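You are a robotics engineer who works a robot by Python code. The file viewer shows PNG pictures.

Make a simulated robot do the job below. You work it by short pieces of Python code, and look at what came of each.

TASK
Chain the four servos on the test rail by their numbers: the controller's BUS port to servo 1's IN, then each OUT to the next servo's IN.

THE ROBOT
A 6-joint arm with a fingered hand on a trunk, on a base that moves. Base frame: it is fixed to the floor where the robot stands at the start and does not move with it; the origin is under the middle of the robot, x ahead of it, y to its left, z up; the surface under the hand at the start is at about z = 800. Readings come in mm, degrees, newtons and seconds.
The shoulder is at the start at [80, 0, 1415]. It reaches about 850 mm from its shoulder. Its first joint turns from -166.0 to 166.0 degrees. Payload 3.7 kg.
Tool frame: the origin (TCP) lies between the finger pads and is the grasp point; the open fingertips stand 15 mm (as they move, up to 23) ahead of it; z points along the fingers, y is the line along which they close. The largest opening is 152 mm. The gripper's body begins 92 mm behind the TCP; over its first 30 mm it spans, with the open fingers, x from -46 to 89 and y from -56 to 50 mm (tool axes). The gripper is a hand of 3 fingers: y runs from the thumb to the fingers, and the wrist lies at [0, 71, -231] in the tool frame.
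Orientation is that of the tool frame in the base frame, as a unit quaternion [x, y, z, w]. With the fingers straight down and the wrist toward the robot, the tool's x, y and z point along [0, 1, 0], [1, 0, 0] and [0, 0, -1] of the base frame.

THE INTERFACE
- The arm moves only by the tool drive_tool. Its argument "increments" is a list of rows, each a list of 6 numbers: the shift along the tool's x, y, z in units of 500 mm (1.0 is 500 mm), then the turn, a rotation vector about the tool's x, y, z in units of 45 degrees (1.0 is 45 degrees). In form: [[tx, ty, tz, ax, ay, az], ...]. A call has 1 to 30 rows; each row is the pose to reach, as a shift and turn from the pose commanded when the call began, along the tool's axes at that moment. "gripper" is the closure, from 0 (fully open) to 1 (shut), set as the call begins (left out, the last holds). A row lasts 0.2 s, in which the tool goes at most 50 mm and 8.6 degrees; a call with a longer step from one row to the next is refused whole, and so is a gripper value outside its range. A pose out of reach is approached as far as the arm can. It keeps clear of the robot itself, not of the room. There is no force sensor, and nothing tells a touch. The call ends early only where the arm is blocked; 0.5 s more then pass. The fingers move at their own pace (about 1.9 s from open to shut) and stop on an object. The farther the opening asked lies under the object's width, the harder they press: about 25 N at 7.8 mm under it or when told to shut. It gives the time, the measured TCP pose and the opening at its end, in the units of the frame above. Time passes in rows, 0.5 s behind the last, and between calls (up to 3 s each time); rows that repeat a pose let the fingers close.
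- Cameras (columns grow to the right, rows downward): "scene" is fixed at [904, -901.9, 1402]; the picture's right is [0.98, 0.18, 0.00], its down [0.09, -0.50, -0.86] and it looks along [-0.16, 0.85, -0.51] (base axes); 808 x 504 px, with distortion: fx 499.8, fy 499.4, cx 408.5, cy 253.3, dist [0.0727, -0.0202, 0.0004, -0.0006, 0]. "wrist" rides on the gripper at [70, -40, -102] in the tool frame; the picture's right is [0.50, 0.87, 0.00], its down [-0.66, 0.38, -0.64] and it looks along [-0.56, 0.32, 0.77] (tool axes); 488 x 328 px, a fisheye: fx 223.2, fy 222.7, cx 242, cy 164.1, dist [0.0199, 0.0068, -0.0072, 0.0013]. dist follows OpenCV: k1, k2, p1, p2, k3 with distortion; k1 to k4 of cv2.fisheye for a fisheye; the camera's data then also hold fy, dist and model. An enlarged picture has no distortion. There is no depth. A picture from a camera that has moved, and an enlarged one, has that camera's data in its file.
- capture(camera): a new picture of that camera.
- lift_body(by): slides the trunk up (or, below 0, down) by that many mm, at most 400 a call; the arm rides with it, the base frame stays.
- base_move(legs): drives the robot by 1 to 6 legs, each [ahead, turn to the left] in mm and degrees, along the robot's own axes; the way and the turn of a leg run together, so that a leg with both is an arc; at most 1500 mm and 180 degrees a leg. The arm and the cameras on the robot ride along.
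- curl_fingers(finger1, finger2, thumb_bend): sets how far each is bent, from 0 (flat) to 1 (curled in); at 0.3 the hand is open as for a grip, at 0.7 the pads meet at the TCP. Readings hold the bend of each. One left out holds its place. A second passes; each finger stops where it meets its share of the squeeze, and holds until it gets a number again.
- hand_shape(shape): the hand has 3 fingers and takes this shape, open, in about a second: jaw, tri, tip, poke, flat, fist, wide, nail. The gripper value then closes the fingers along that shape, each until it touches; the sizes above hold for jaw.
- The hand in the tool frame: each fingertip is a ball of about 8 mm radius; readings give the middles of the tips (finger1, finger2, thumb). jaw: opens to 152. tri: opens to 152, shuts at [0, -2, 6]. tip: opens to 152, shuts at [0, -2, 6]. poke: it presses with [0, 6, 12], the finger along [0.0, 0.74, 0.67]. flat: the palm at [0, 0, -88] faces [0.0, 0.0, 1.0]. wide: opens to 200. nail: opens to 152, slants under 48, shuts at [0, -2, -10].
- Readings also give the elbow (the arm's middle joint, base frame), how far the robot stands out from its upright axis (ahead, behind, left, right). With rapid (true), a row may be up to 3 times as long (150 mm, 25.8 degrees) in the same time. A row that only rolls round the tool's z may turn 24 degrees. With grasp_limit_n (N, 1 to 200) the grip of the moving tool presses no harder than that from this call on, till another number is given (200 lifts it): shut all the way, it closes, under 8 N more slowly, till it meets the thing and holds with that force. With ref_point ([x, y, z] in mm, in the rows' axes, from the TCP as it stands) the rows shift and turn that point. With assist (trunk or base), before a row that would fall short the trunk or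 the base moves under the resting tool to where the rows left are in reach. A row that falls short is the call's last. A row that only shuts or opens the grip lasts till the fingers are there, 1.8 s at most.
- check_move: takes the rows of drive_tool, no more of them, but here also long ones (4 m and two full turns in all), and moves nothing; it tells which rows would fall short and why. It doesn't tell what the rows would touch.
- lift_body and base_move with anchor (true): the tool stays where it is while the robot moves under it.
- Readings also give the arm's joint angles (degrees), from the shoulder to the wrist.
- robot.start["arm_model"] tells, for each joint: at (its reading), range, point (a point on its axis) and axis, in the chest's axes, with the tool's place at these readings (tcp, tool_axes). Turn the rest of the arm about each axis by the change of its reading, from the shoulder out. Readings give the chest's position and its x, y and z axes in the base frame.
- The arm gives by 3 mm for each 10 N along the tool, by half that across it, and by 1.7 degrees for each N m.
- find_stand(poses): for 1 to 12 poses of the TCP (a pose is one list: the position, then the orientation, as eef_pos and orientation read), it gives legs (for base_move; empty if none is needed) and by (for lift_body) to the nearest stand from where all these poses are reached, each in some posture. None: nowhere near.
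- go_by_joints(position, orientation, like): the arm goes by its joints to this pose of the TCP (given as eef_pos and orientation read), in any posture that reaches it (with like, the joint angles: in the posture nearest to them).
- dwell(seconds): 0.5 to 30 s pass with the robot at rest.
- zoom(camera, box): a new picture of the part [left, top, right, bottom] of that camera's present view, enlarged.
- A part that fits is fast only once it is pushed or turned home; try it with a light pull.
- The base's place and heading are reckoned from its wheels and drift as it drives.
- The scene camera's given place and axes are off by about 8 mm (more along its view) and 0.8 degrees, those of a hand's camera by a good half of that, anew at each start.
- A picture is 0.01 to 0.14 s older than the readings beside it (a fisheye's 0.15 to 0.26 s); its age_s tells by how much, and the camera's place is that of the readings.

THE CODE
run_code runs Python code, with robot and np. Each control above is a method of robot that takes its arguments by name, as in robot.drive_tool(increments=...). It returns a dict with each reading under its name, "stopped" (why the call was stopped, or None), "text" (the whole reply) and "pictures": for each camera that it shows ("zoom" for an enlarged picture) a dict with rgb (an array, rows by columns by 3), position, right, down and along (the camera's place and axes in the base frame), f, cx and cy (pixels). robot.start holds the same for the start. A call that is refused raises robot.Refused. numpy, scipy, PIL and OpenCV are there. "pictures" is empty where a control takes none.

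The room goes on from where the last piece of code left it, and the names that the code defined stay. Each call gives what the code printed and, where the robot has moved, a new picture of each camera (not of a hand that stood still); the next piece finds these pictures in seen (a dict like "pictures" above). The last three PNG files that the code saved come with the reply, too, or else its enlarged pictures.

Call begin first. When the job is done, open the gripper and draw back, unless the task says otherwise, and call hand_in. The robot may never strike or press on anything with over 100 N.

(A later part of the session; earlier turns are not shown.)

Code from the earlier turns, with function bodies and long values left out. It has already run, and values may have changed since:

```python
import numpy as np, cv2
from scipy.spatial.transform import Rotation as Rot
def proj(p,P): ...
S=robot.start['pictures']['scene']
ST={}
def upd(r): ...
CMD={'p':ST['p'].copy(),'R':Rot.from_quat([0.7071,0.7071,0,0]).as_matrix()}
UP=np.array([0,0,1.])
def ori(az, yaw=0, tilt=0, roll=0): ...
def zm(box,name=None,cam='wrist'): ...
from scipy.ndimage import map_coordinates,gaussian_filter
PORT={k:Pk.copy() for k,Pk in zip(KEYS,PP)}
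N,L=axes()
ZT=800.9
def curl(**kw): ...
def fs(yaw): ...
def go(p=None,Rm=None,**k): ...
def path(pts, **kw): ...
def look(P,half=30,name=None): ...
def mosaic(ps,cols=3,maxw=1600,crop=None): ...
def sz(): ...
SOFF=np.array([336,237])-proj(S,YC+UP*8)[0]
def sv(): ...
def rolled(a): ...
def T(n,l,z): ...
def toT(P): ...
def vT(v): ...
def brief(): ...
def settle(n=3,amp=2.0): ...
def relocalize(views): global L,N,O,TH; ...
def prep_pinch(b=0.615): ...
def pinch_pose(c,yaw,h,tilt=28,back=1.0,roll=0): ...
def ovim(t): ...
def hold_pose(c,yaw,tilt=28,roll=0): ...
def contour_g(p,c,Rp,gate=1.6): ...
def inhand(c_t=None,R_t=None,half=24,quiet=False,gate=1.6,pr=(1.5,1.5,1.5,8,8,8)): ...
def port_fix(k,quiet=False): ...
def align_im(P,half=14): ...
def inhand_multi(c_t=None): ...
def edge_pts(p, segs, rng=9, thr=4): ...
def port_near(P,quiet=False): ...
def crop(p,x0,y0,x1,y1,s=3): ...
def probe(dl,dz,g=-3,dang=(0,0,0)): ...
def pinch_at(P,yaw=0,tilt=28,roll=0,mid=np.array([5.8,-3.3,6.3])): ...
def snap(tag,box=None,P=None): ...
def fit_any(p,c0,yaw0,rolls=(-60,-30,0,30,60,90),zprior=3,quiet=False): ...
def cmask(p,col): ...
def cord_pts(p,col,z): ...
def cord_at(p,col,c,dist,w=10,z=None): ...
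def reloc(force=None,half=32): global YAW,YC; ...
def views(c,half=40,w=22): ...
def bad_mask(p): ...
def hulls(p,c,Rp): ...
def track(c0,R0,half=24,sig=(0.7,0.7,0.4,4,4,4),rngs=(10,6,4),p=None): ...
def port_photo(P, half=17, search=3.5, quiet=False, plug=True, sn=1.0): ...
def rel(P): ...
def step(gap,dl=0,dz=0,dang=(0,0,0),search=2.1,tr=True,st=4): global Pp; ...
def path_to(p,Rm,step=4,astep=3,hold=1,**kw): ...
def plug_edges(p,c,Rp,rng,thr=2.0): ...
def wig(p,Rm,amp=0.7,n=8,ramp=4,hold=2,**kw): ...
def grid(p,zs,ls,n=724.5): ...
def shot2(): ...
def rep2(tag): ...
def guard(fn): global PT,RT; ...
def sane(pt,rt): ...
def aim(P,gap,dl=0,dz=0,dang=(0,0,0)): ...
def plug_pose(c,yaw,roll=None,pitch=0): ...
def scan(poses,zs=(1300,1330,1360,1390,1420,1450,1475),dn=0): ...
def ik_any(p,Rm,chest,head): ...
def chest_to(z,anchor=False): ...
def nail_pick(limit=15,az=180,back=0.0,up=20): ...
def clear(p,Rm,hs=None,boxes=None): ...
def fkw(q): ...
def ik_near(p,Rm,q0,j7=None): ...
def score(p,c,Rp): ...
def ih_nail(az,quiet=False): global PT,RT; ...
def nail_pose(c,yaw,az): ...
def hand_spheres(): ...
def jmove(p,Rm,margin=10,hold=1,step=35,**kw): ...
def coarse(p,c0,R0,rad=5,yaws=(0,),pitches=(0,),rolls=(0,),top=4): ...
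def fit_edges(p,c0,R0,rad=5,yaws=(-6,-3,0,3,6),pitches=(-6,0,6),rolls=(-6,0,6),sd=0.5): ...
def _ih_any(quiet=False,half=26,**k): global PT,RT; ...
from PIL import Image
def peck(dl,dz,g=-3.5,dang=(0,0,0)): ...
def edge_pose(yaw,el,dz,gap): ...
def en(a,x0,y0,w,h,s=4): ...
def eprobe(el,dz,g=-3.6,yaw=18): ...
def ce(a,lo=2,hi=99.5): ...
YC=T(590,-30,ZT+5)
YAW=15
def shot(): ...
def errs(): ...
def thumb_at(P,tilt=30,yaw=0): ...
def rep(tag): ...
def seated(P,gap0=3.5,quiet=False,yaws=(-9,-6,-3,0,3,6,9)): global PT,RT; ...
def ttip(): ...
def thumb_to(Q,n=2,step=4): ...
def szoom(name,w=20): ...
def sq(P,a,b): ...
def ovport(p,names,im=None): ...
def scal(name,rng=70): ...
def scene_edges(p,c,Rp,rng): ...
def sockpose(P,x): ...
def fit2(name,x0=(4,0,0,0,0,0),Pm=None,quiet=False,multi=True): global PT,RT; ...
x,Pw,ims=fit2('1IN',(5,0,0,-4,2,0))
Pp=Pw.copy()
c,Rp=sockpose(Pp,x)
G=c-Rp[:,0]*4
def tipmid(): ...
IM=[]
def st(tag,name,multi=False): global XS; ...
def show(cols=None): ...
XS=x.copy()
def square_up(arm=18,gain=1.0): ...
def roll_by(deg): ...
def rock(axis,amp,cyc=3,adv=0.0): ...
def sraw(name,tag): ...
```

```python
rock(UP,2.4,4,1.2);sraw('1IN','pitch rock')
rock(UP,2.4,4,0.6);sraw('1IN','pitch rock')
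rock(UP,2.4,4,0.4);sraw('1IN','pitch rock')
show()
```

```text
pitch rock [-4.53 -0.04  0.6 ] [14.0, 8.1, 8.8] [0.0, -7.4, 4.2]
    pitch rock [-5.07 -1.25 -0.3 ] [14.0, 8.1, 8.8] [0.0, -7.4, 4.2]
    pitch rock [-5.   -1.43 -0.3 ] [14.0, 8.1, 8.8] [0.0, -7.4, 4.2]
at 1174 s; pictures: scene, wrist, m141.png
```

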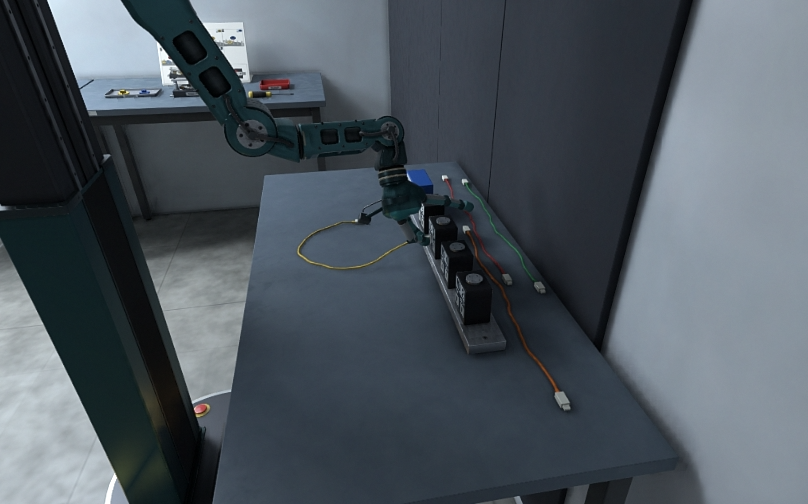

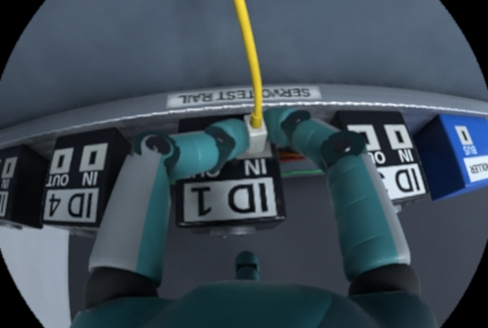

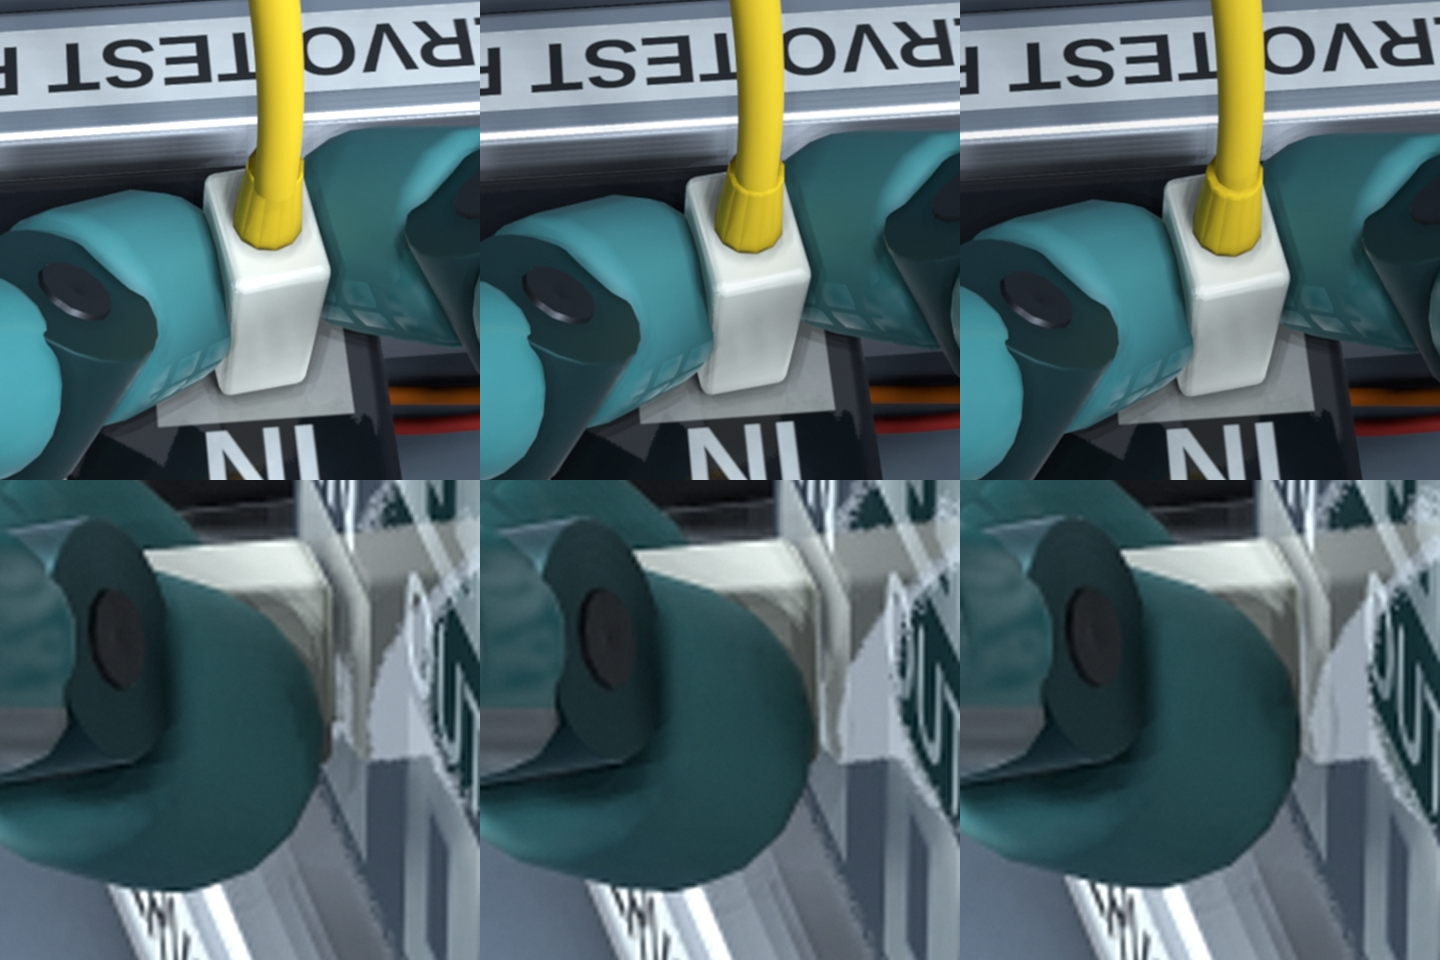

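```python
path_to(CMD['p']-N*3.2,CMD['R'],step=1.5)
curl(finger1=0.6,thumb_bend=0.6)
go(*pinch_at(Pp-N*32+UP*24,0,28),step=6,hold=2,quiet=True)
XS=np.array([7,0,0,0,0,0.]);st('free','1IN',True);sraw('1IN','free');show()
```

```text
tips [[23.2, 12.5, 6.7], [-98.8, 56.7, -13.8], [0.3, -26.6, 6.4]] [0.6, 0.0, 0.6]
1IN depth 8.0  l 0.1 z 0.3  yaw -1.3 pitch 0.3 roll -4.5 score 206 [152, 81] port [ 0.9 -2.  -1. ]
    free [-0.96  1.36  0.31] [22.9, 13.2, 6.0] [0.3, -26.6, 6.4]
    free [-0.96  1.36  0.31] [22.9, 13.2, 6.0] [0.3, -26.6, 6.4]
at 1178 s; pictures: scene, wrist, m142.png
```

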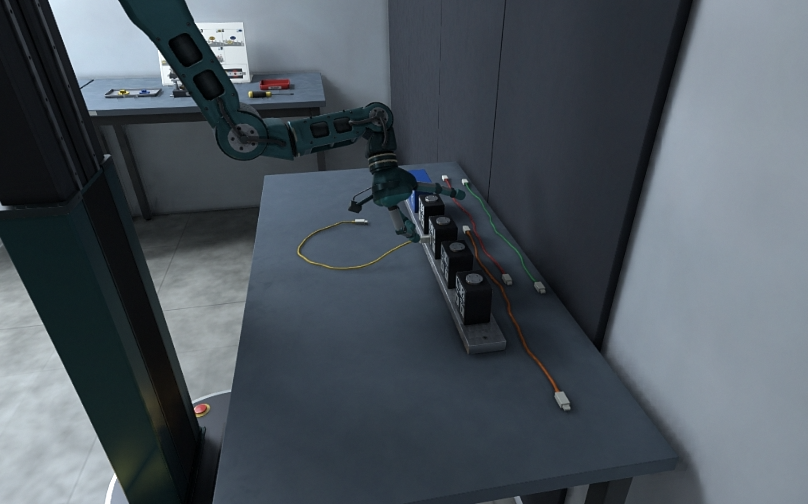

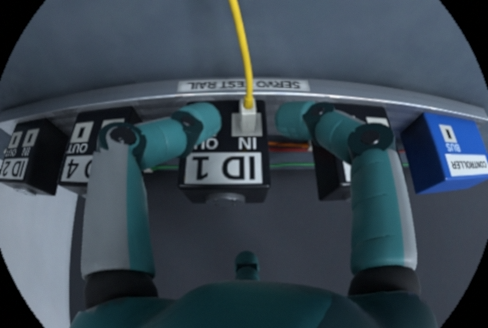

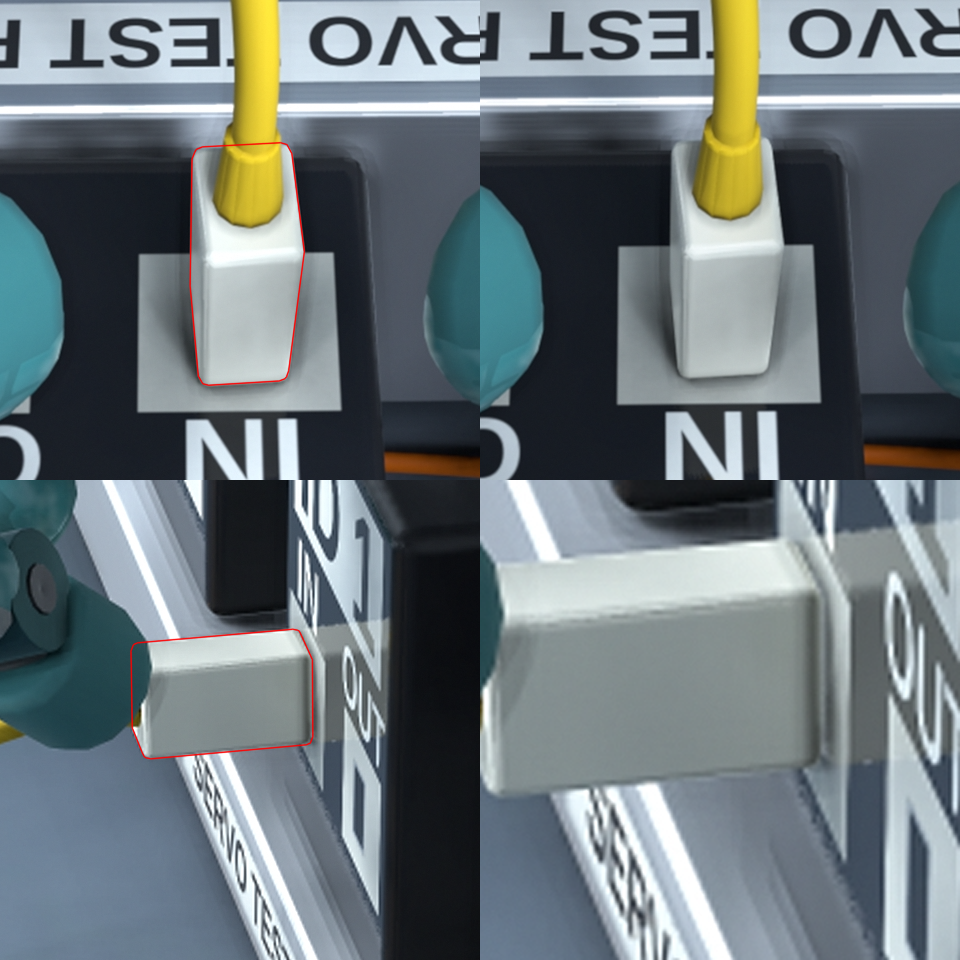

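```python
def grip_sock(name,x,back=6.0,roll=6,b=0.70,tilt=28):
    c,Rp=sockpose(Pp,x);G=c-Rp[:,0]*back
    upd(robot.curl_fingers(finger1=0.625,thumb_bend=0.625))
    go(*pinch_at(G+UP*10,0,tilt,roll),step=5,quiet=True);go(*pinch_at(G,0,tilt,roll),step=4,hold=2,quiet=True)
    upd(robot.drive_tool(increments=[[0]*6],grasp_limit_n=60))
    curl(finger1=b,thumb_bend=b);print('mid-G',vT(tipmid()-G))
def release(back=3.0):
    path_to(CMD['p']-N*back,CMD['R'],step=1.5)
    upd(robot.curl_fingers(finger1=0.6,thumb_bend=0.6))
    go(CMD['p']+UP*10-N*2,step=5,quiet=True)
    go(*pinch_at(Pp-N*34+UP*26,0,28),step=6,hold=2,quiet=True)
Pp=PORT['1IN']+N*0.9-L*2.0-UP*0.6
grip_sock('1IN',XS,roll=7)
st('grip','1IN',True)
roll_by(4);st('roll','1IN',True)
rock(UP,1.2,3,4.0);sraw('1IN','push')
release();st('free','1IN',True);sraw('1IN','free');show()
```

```text
tips [[12.3, 7.0, 9.3], [-98.8, 56.7, -13.8], [0.0, -10.8, 6.8]] [0.66, 0.0, 0.7]
mid-G [-0.28  1.7  -1.25]
1IN depth 8.2  l 0.1 z 0.3  yaw -2.1 pitch 0.3 roll -4.1 score 77 [55, 37] port [ 2.2 -0.5 -1. ]
    grip [-1.46  0.14 -0.07] [12.3, 7.0, 9.3] [0.0, -10.8, 6.8]
1IN depth 8.1  l 0.2 z 0.4  yaw -2.2 pitch -0.2 roll -4.5 score 79 [54, 34] port [ 1.8  0.2 -0. ]
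    roll [-0.91 -0.32 -0.11] [13.4, 7.6, 8.9] [-0.7, -7.7, 5.4]
    push [-5.62 -1.87 -1.01] [13.4, 7.6, 8.9] [-0.7, -7.7, 5.4]
1IN depth 8.0  l 0.1 z 0.3  yaw -1.9 pitch 0.3 roll -3.9 score 208 [150, 90] port [ 0.8 -1.9 -1. ]
    free [-0.41  1.64  1.5 ] [23.3, 14.4, 6.6] [0.1, -27.6, 6.4]
    free [-0.41  1.64  1.5 ] [23.3, 14.4, 6.6] [0.1, -27.6, 6.4]
at 1192 s; pictures: scene, wrist, m143.png
```

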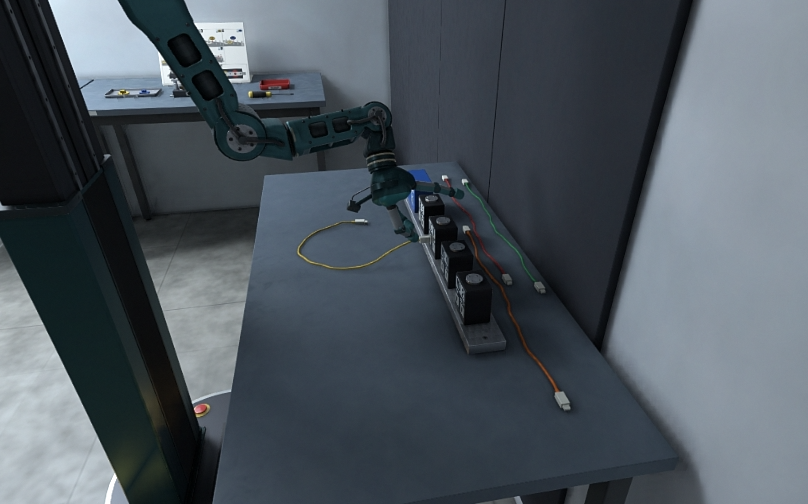

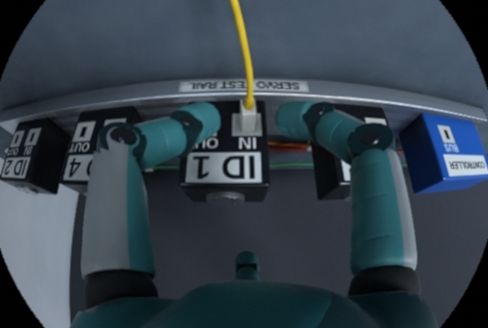

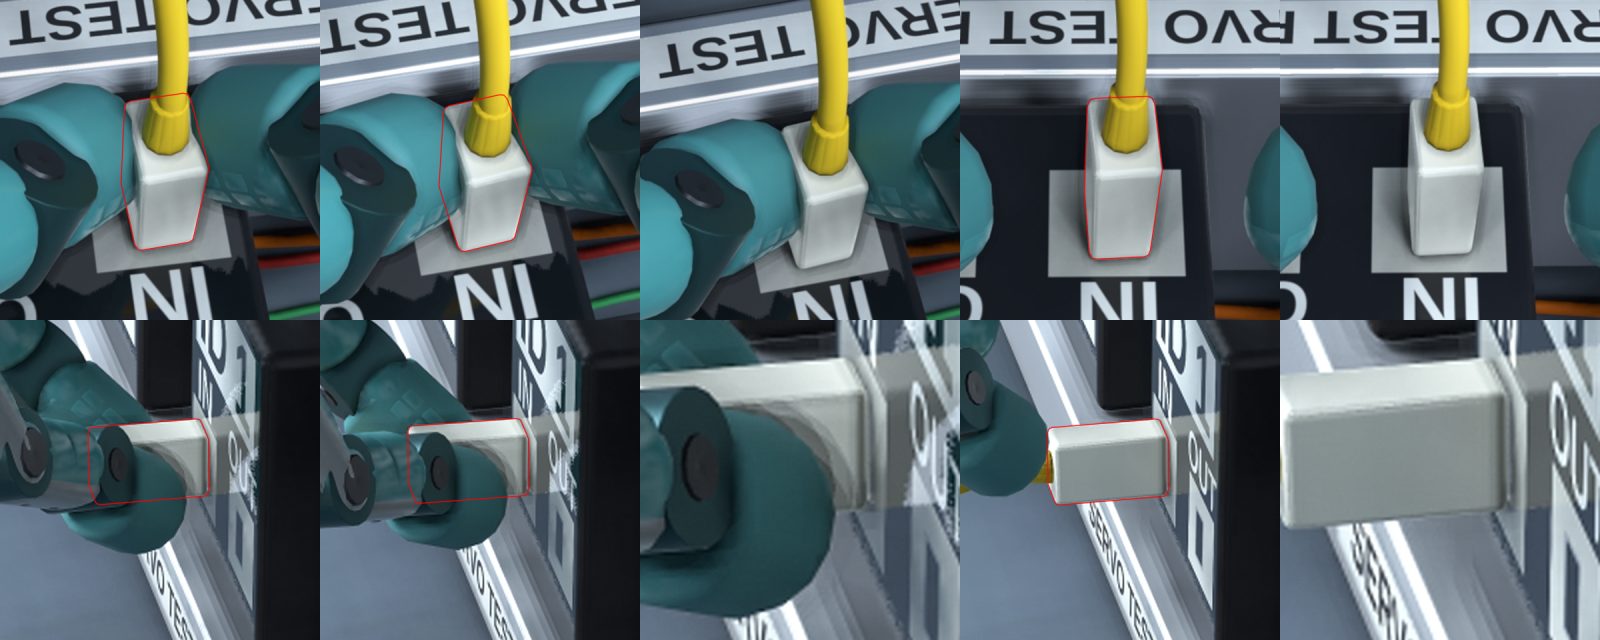

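```python
import linecache
ks=[k for k in linecache.cache if str(k).startswith('code')]
print(len(ks))
hit=[k for k in ks if any('Wd' in l or 'cord_at(' in l for l in linecache.cache[k][2])]
print(hit)
ks.sort(key=lambda k:int(k[4:]))
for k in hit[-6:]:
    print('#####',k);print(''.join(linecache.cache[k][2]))
```

```text
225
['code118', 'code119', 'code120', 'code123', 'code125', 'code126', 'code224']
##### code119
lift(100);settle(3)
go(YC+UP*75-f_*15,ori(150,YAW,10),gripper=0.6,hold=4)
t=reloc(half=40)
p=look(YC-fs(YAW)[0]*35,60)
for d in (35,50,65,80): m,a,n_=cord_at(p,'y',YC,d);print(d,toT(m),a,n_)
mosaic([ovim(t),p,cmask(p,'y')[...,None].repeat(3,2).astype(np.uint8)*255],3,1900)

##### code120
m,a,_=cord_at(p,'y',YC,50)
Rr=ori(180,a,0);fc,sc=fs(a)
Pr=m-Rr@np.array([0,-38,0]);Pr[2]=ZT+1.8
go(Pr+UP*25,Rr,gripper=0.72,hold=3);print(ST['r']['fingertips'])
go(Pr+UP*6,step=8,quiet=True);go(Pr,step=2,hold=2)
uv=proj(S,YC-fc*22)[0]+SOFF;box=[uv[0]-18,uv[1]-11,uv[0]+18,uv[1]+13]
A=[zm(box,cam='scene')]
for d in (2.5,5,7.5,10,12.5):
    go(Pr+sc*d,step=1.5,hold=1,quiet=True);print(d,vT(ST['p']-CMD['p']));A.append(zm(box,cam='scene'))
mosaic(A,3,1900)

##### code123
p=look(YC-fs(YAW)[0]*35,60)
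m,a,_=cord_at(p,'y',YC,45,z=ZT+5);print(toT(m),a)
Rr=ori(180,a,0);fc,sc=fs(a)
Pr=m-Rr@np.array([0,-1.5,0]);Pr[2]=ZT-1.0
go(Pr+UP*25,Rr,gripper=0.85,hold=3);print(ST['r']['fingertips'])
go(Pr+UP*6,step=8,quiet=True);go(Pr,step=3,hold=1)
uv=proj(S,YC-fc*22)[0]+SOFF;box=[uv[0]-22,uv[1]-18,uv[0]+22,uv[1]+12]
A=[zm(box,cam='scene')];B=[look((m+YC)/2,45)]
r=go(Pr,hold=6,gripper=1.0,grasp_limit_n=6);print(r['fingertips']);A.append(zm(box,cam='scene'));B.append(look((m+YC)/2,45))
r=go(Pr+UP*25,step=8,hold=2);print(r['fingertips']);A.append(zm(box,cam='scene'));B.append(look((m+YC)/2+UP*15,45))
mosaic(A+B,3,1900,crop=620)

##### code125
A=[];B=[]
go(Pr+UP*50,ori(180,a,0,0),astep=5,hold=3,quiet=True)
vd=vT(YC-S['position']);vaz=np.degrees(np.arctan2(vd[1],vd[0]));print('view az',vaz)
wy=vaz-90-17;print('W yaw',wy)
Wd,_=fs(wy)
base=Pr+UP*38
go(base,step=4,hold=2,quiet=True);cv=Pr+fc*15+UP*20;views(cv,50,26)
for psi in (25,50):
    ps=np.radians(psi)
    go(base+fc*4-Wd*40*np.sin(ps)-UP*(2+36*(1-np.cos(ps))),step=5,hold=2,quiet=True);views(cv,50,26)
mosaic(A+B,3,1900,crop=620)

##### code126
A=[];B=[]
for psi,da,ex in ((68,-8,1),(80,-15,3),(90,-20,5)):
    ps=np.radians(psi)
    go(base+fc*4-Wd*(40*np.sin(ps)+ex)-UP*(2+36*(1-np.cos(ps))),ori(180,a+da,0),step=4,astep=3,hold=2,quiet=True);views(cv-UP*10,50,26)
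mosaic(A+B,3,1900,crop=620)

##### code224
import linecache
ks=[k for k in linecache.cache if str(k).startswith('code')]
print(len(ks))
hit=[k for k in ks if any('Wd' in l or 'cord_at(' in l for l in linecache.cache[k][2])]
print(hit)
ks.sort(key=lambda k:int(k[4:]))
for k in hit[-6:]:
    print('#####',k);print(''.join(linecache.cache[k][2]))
at 1192 s; pictures: none, as the robot has not moved
```

```python
print(toT(YC),YAW,toT(ST['chest']))
m0=YC-fs(YAW)[0]*45;m0[2]=ZT
c1=T(600,-40,ZT+7)
poses=[(m0,ori(180,YAW,0)),(m0+UP*50,ori(180,YAW,0)),(T(590,-50,ZT+50),ori(180,45,0)),(T(590,-50,ZT+50),ori(180,70,0)),pinch_pose(c1,-28,10,tilt=22),pinch_pose(c1,-28,40,tilt=22),pinch_pose(c1,0,10,tilt=22),pinch_pose(c1,0,40,tilt=22),pinch_at(PORT['BUS']-N*50,0,22),pinch_at(PORT['BUS']-N*12,0,28)]
scan(poses,zs=(1360,1400,1420,1440,1460,1475))
```

```text
[585.41 -32.66 806.52] -9.335090538536747 [ 168.47 -247.41 1438.2 ]
1360 [None, None, (91, -99, -104), (98, -86, -125), None, None, None, None, (61, -114, -22), (55, -107, -19)]
1400 [(59, -114, -40), None, (84, -93, -98), (91, -79, -121), (56, -114, 12), None, (69, -110, -16), None, (50, -106, -17), (42, -97, -13)]
1420 [(52, -109, -38), None, (79, -90, -96), (86, -75, -118), (49, -109, 14), None, (63, -106, -13), (72, -113, -17), (43, -101, -15), (31, -91, -9)]
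1440 [(43, -103, -35), None, (74, -86, -93), (82, -71, -115), (40, -102, 15), (53, -112, 13), (57, -101, -11), (66, -108, -15), (32, -94, -11), None]
1460 [(29, -94, -31), (56, -111, -39), (69, -82, -90), (77, -68, -113), (24, -92, 17), (45, -106, 14), (49, -96, -9), (60, -104, -12), None, None]
1475 [None, (50, -107, -37), (64, -80, -87), (72, -65, -110), None, (37, -100, 15), (41, -91, -6), (55, -100, -11), None, None]
at 1192 s; pictures: none, as the robot has not moved
```

```python
go(CMD['p']+UP*25-N*25,step=10,quiet=True)
chest_to(1462)
jmove(YC+UP*55-fs(YAW)[0]*25,ori(180,YAW+15,8))
upd(robot.hand_shape(shape='nail'))
go(m0+UP*40,ori(180,YAW+10,0),gripper=0.75,hold=6,grasp_limit_n=30)
t=reloc(force=0)
p=look(YC-fs(YAW)[0]*35,60)
for d in (35,45,55,70): m,a,n_=cord_at(p,'y',YC,d,z=ZT+4);print(d,toT(m),a,n_)
mosaic([ovim(t),p],2)
```

```text
tcp(T) [ 667.38 -225.18  929.7 ] err [0. 0. 0.] 0.00 deg q [ -13.6    9.1    0.    92.8  -34.8 -103.   -45.4] open 32.2
chest [ 251.3 -168.6 1461.7]
jmove rows 8 try 0 clear 19 q [ -46.   18.    0.   67.  -35. -106.  -50.]
tcp(T) [541.83 -24.4  841.1 ] err [0.82 0.96 0.2 ] 0.25 deg q [ -45.    23.3    0.    54.3  -28.4 -106.   -46.2] open 46.0
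plug [582.24 -33.64 806.33] [-9.37 -0.77 -1.39] 0.029 0.96
35 [547.34 -28.42 804.9 ] -7.864781384938336 882
45 [537.03 -29.28 804.9 ] 16.25557905499996 1007
55 [527.02 -33.33 804.9 ] 28.034576779489846 1152
70 [512.06 -41.03 804.9 ] 27.51030436477673 1406
at 1199 s; pictures: scene, wrist, m144.png
```

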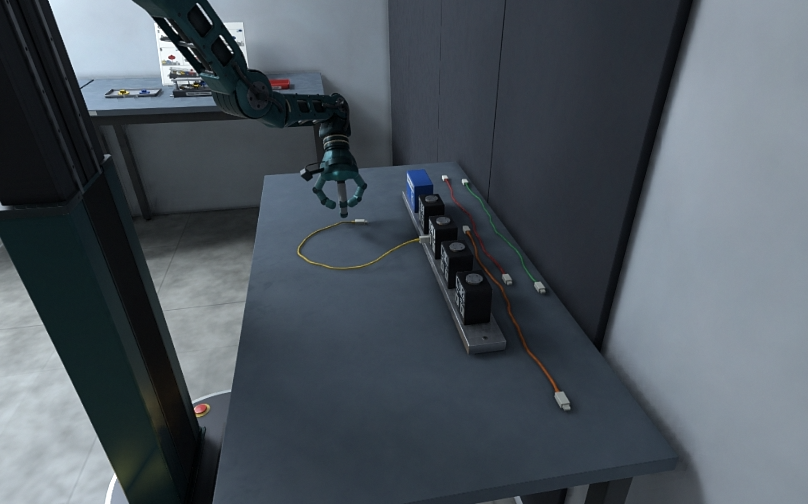

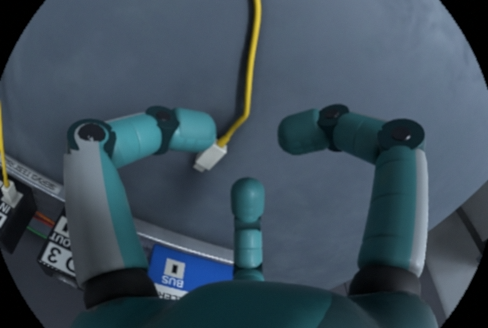

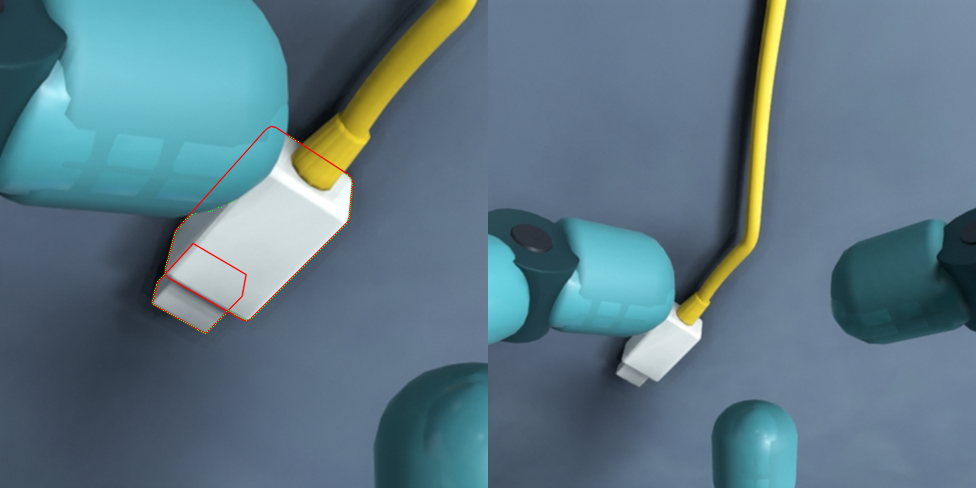

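```python
def cord_grab(m,a):
    Rr=ori(180,a,0);Pr=m-Rr@np.array([0,-1.5,0]);Pr[2]=ZT-1.0
    go(Pr+UP*22,Rr,gripper=0.85,hold=3,quiet=True,grasp_limit_n=30)
    go(Pr+UP*6,step=8,quiet=True);go(Pr,step=3,hold=1,quiet=True)
    r=go(Pr,hold=6,gripper=1.0,grasp_limit_n=6,quiet=True);print('tips',r['fingertips'],errs()[0])
    go(Pr+UP*50,step=9,hold=3,quiet=True);return Pr
m,a,_=cord_at(p,'y',YC,46,z=ZT+4)
Pr=cord_grab(m,a)
A=[];B=[];views(CMD['p']+fs(a)[0]*15-UP*18,45,24)
a=62;Pr=T(585,-62,ZT-1)
go(Pr+UP*52,ori(180,a,0),step=15,astep=6,hold=4);fc,sc=fs(a)
views(CMD['p']+fc*15-UP*18,45,24)
mosaic(A+B,2,1500)
```

```text
tips [[7.9, 4.1, -8.5], [-8.8, 5.0, -8.1], [0.0, -9.3, -9.2]] [ 0.73  2.37 -0.8 ]
tcp(T) [586.46 -60.54 849.7 ] err [ 1.46  1.46 -2.2 ] 0.34 deg q [ -38.7    9.8    0.    76.9  -38.5  -72.9 -105.8] open 0.0
at 1209 s; pictures: scene, wrist, m145.png
```

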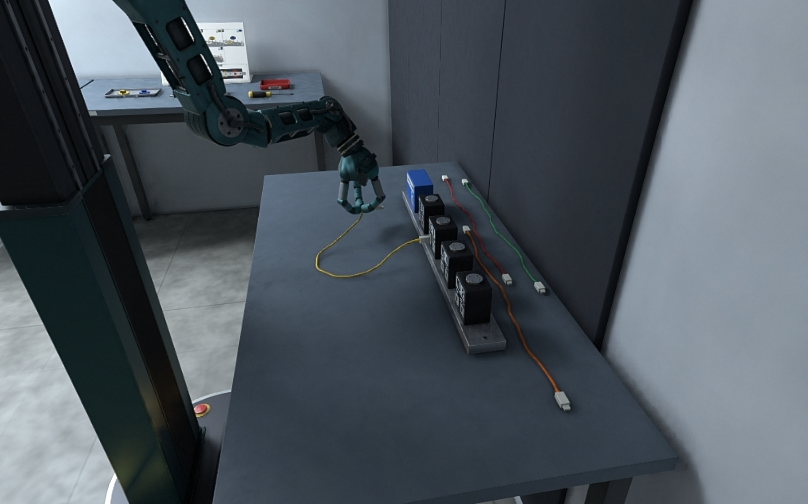

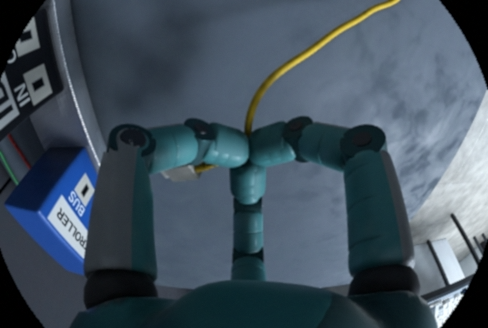

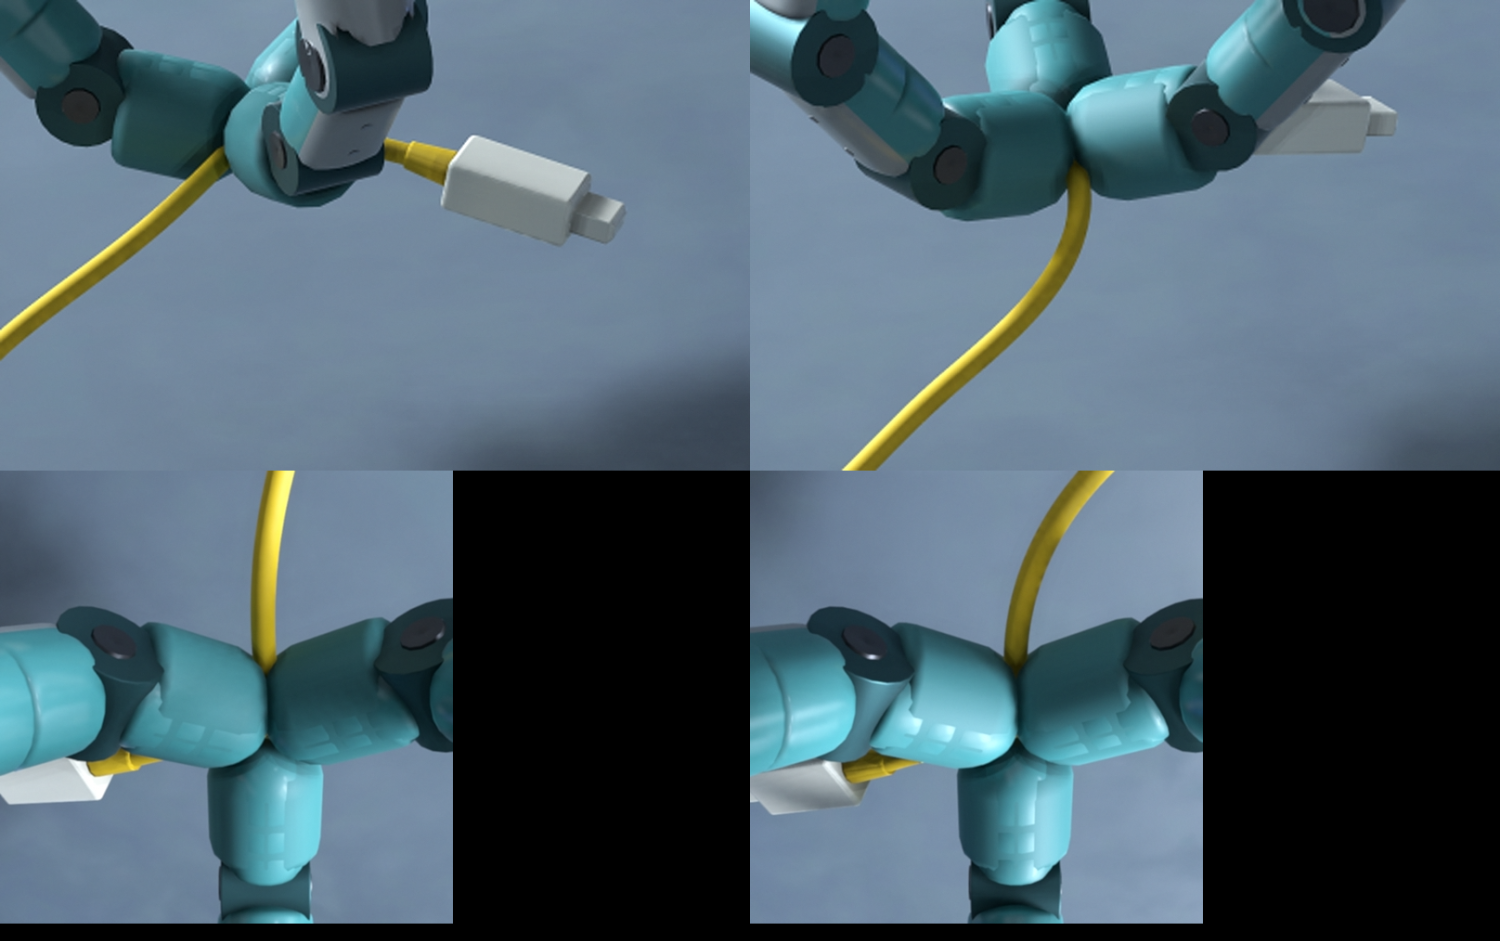

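```python
def sview(c,w=20):
    uv=proj(S,c)[0]+SOFF;u,v=int(round(uv[0])),int(round(uv[1]))
    p=dict(zm([u-w,v-w*0.6,u+w,v+w*0.6],cam='scene'));k=p['f']/500
    for key in('position','right','down','along'):p[key]=np.array(p[key],float)
    o=np.array([6.5,-9.0]);p['cx']=p['cx']+o[0]*k;p['cy']=p['cy']+o[1]*k;p['k']=k
    return p
def white_mask(p,seed=None):
    im=p['rgb'].astype(float);w=im.min(2)-1.0*(im.max(2)-im.min(2))
    m=(gaussian_filter(w,0.8)>88).astype(np.uint8);m=cv2.morphologyEx(m,cv2.MORPH_OPEN,np.ones((5,5)))
    return m
go(Pr+UP*52,ori(180,25,0),step=15,astep=6,hold=4)
cg=CMD['p']+fs(-10)[0]*40-UP*10
s=sview(cg,14);w=look(cg,34)
mosaic([s,w,white_mask(s)[...,None].repeat(3,2)*255,white_mask(w)[...,None].repeat(3,2)*255],2,1500)
```

```text
tcp(T) [585.62 -61.61 851.5 ] err [ 0.62  0.39 -0.4 ] 0.15 deg q [-39.1  18.4   0.   64.6 -38.7 -93.6 -74.6] open 0.0
at 1211 s; pictures: scene, wrist, m146.png
```

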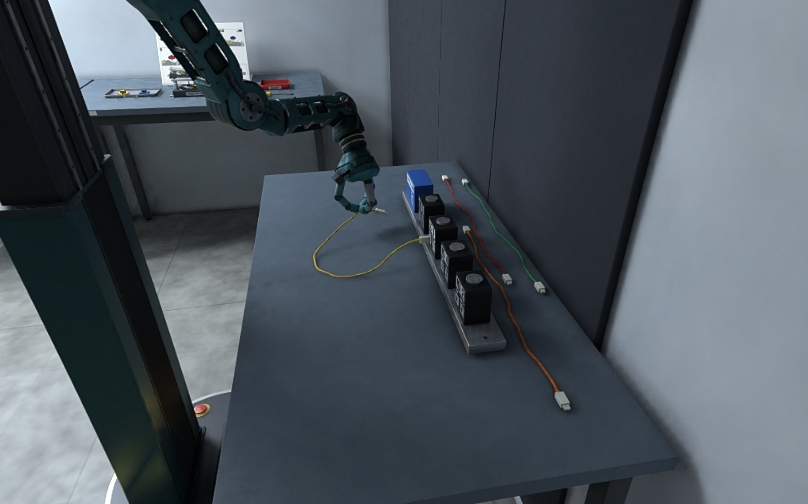

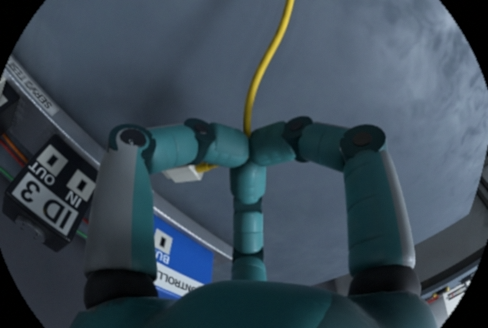

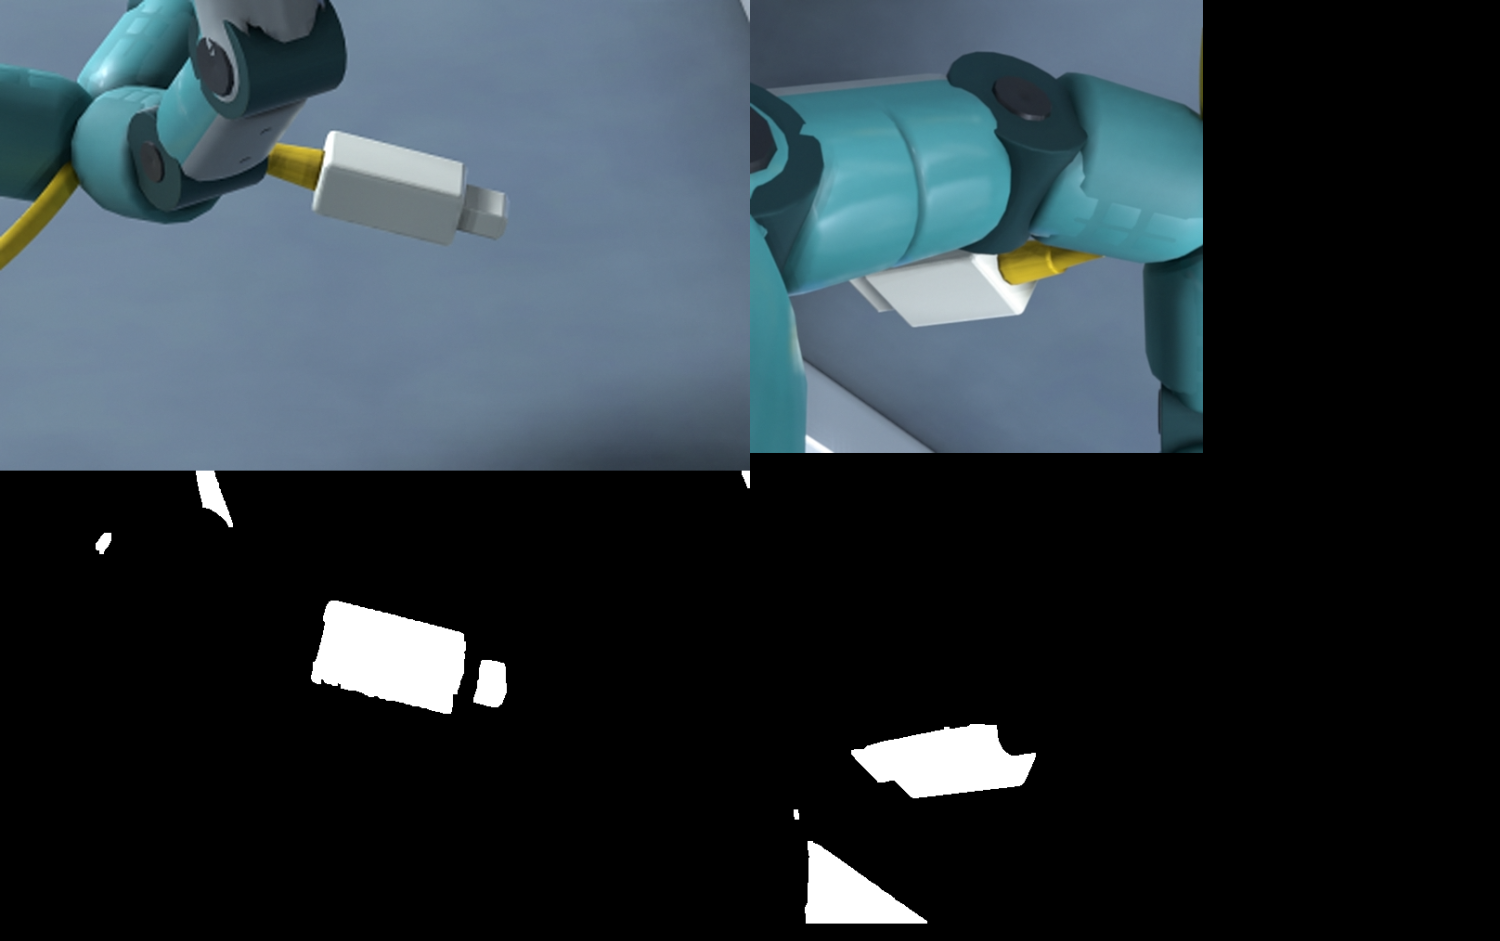

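```python
go(T(560,-62,ZT+25),ori(180,35,0),step=10,quiet=True)
go(T(560,-62,ZT+1.5),step=5,hold=1,quiet=True)
go(CMD['p'],hold=5,gripper=0.8,grasp_limit_n=30,quiet=True)
go(CMD['p']+UP*38,step=8,hold=3,gripper=0.68,quiet=True)
YAW=-5;YC=T(560,-62,ZT+5)+fs(-5)[0]*42
w=look(YC-fs(YAW)[0]*20,60);mosaic([w,sview(YC-fs(YAW)[0]*20)],2)
```

```text
at 1218 s; pictures: scene, wrist, m147.png
```

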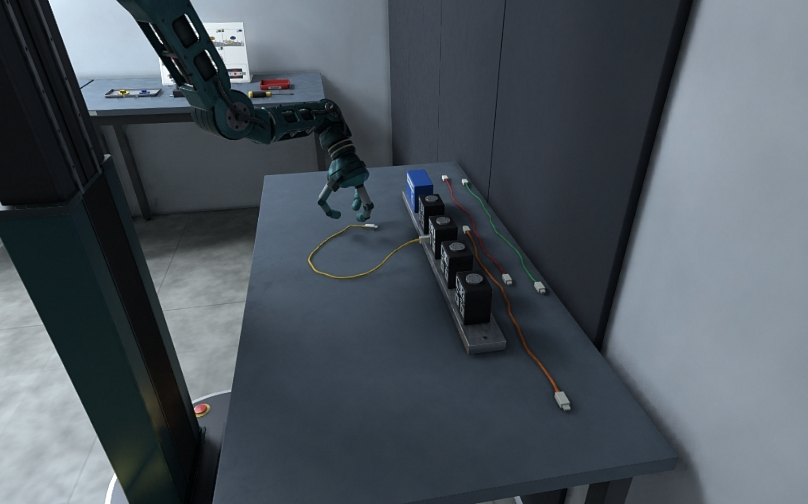

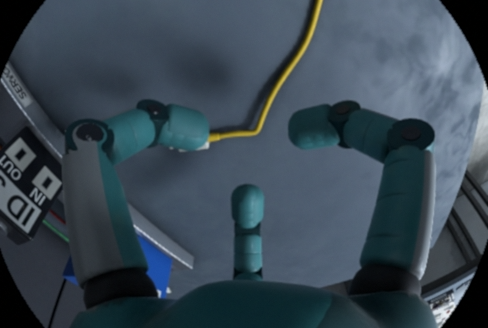

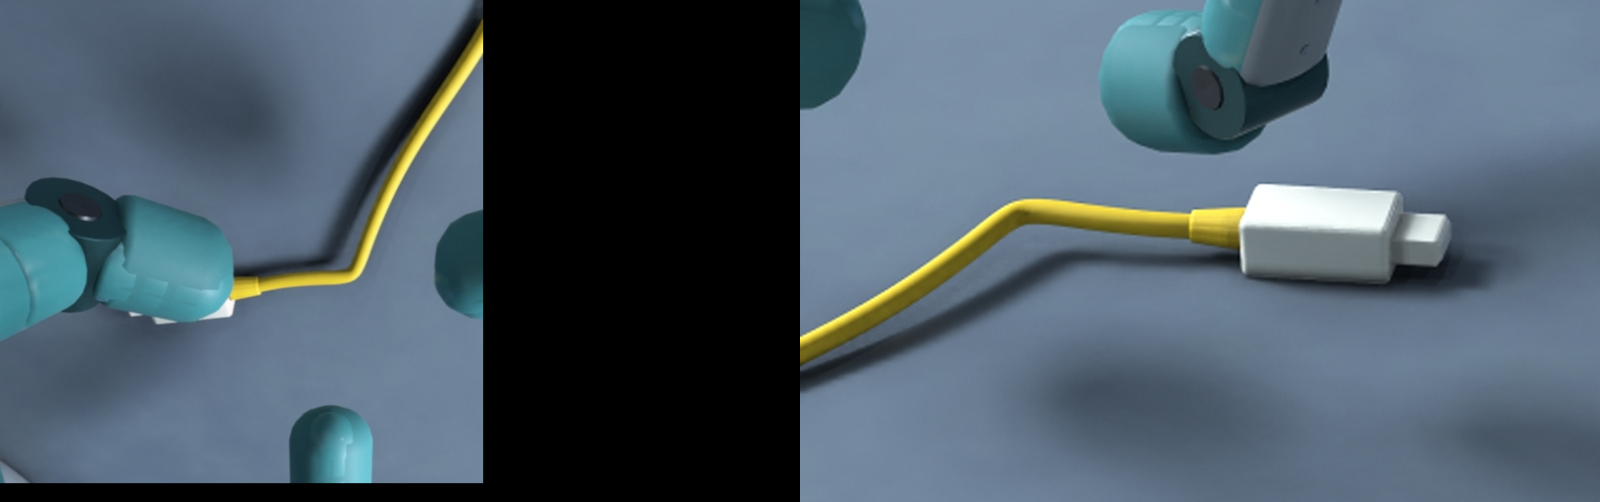

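```python
import os,glob
print(os.getcwd());fl=sorted(glob.glob('m*.png'));print(len(fl),fl[:3],fl[-3:])
cnt=0;mp={}
for k in ks:
    src=''.join(linecache.cache[k][2])
    n_=src.count('mosaic(')-src.count('def mosaic(')
    if 'FN[0]' in src or 'FN=' in src: print(k,'defines FN')
    mp[k]=n_
import itertools
print([(k,mp[k]) for k in ks if 118<=int(k[4:])<=128])
print(sum(mp[k] for k in ks if int(k[4:])>127))
```

```text
/workdir/runs/start0
148 ['m.png', 'm001.png', 'm002.png'] ['m145.png', 'm146.png', 'm147.png']
code42 defines FN
code47 defines FN
[('code118', 1), ('code119', 1), ('code120', 1), ('code121', 2), ('code122', 1), ('code123', 1), ('code124', 1), ('code125', 1), ('code126', 1), ('code127', 1), ('code128', 0)]
77
at 1218 s; pictures: none, as the robot has not moved
```

```python
ims=[]
for i in range(66,78):
    im=Image.open('m%03d.png'%i).convert('RGB');im.thumbnail((480,300));a_=np.zeros((300,480,3),np.uint8);b_=np.array(im);a_[:b_.shape[0],:b_.shape[1]]=b_
    cv2.putText(a_,str(i),(5,25),0,0.9,(255,0,0),2);ims.append(a_)
mosaic(ims,4,1920)
```

```text
at 1218 s; pictures: m148.png
```

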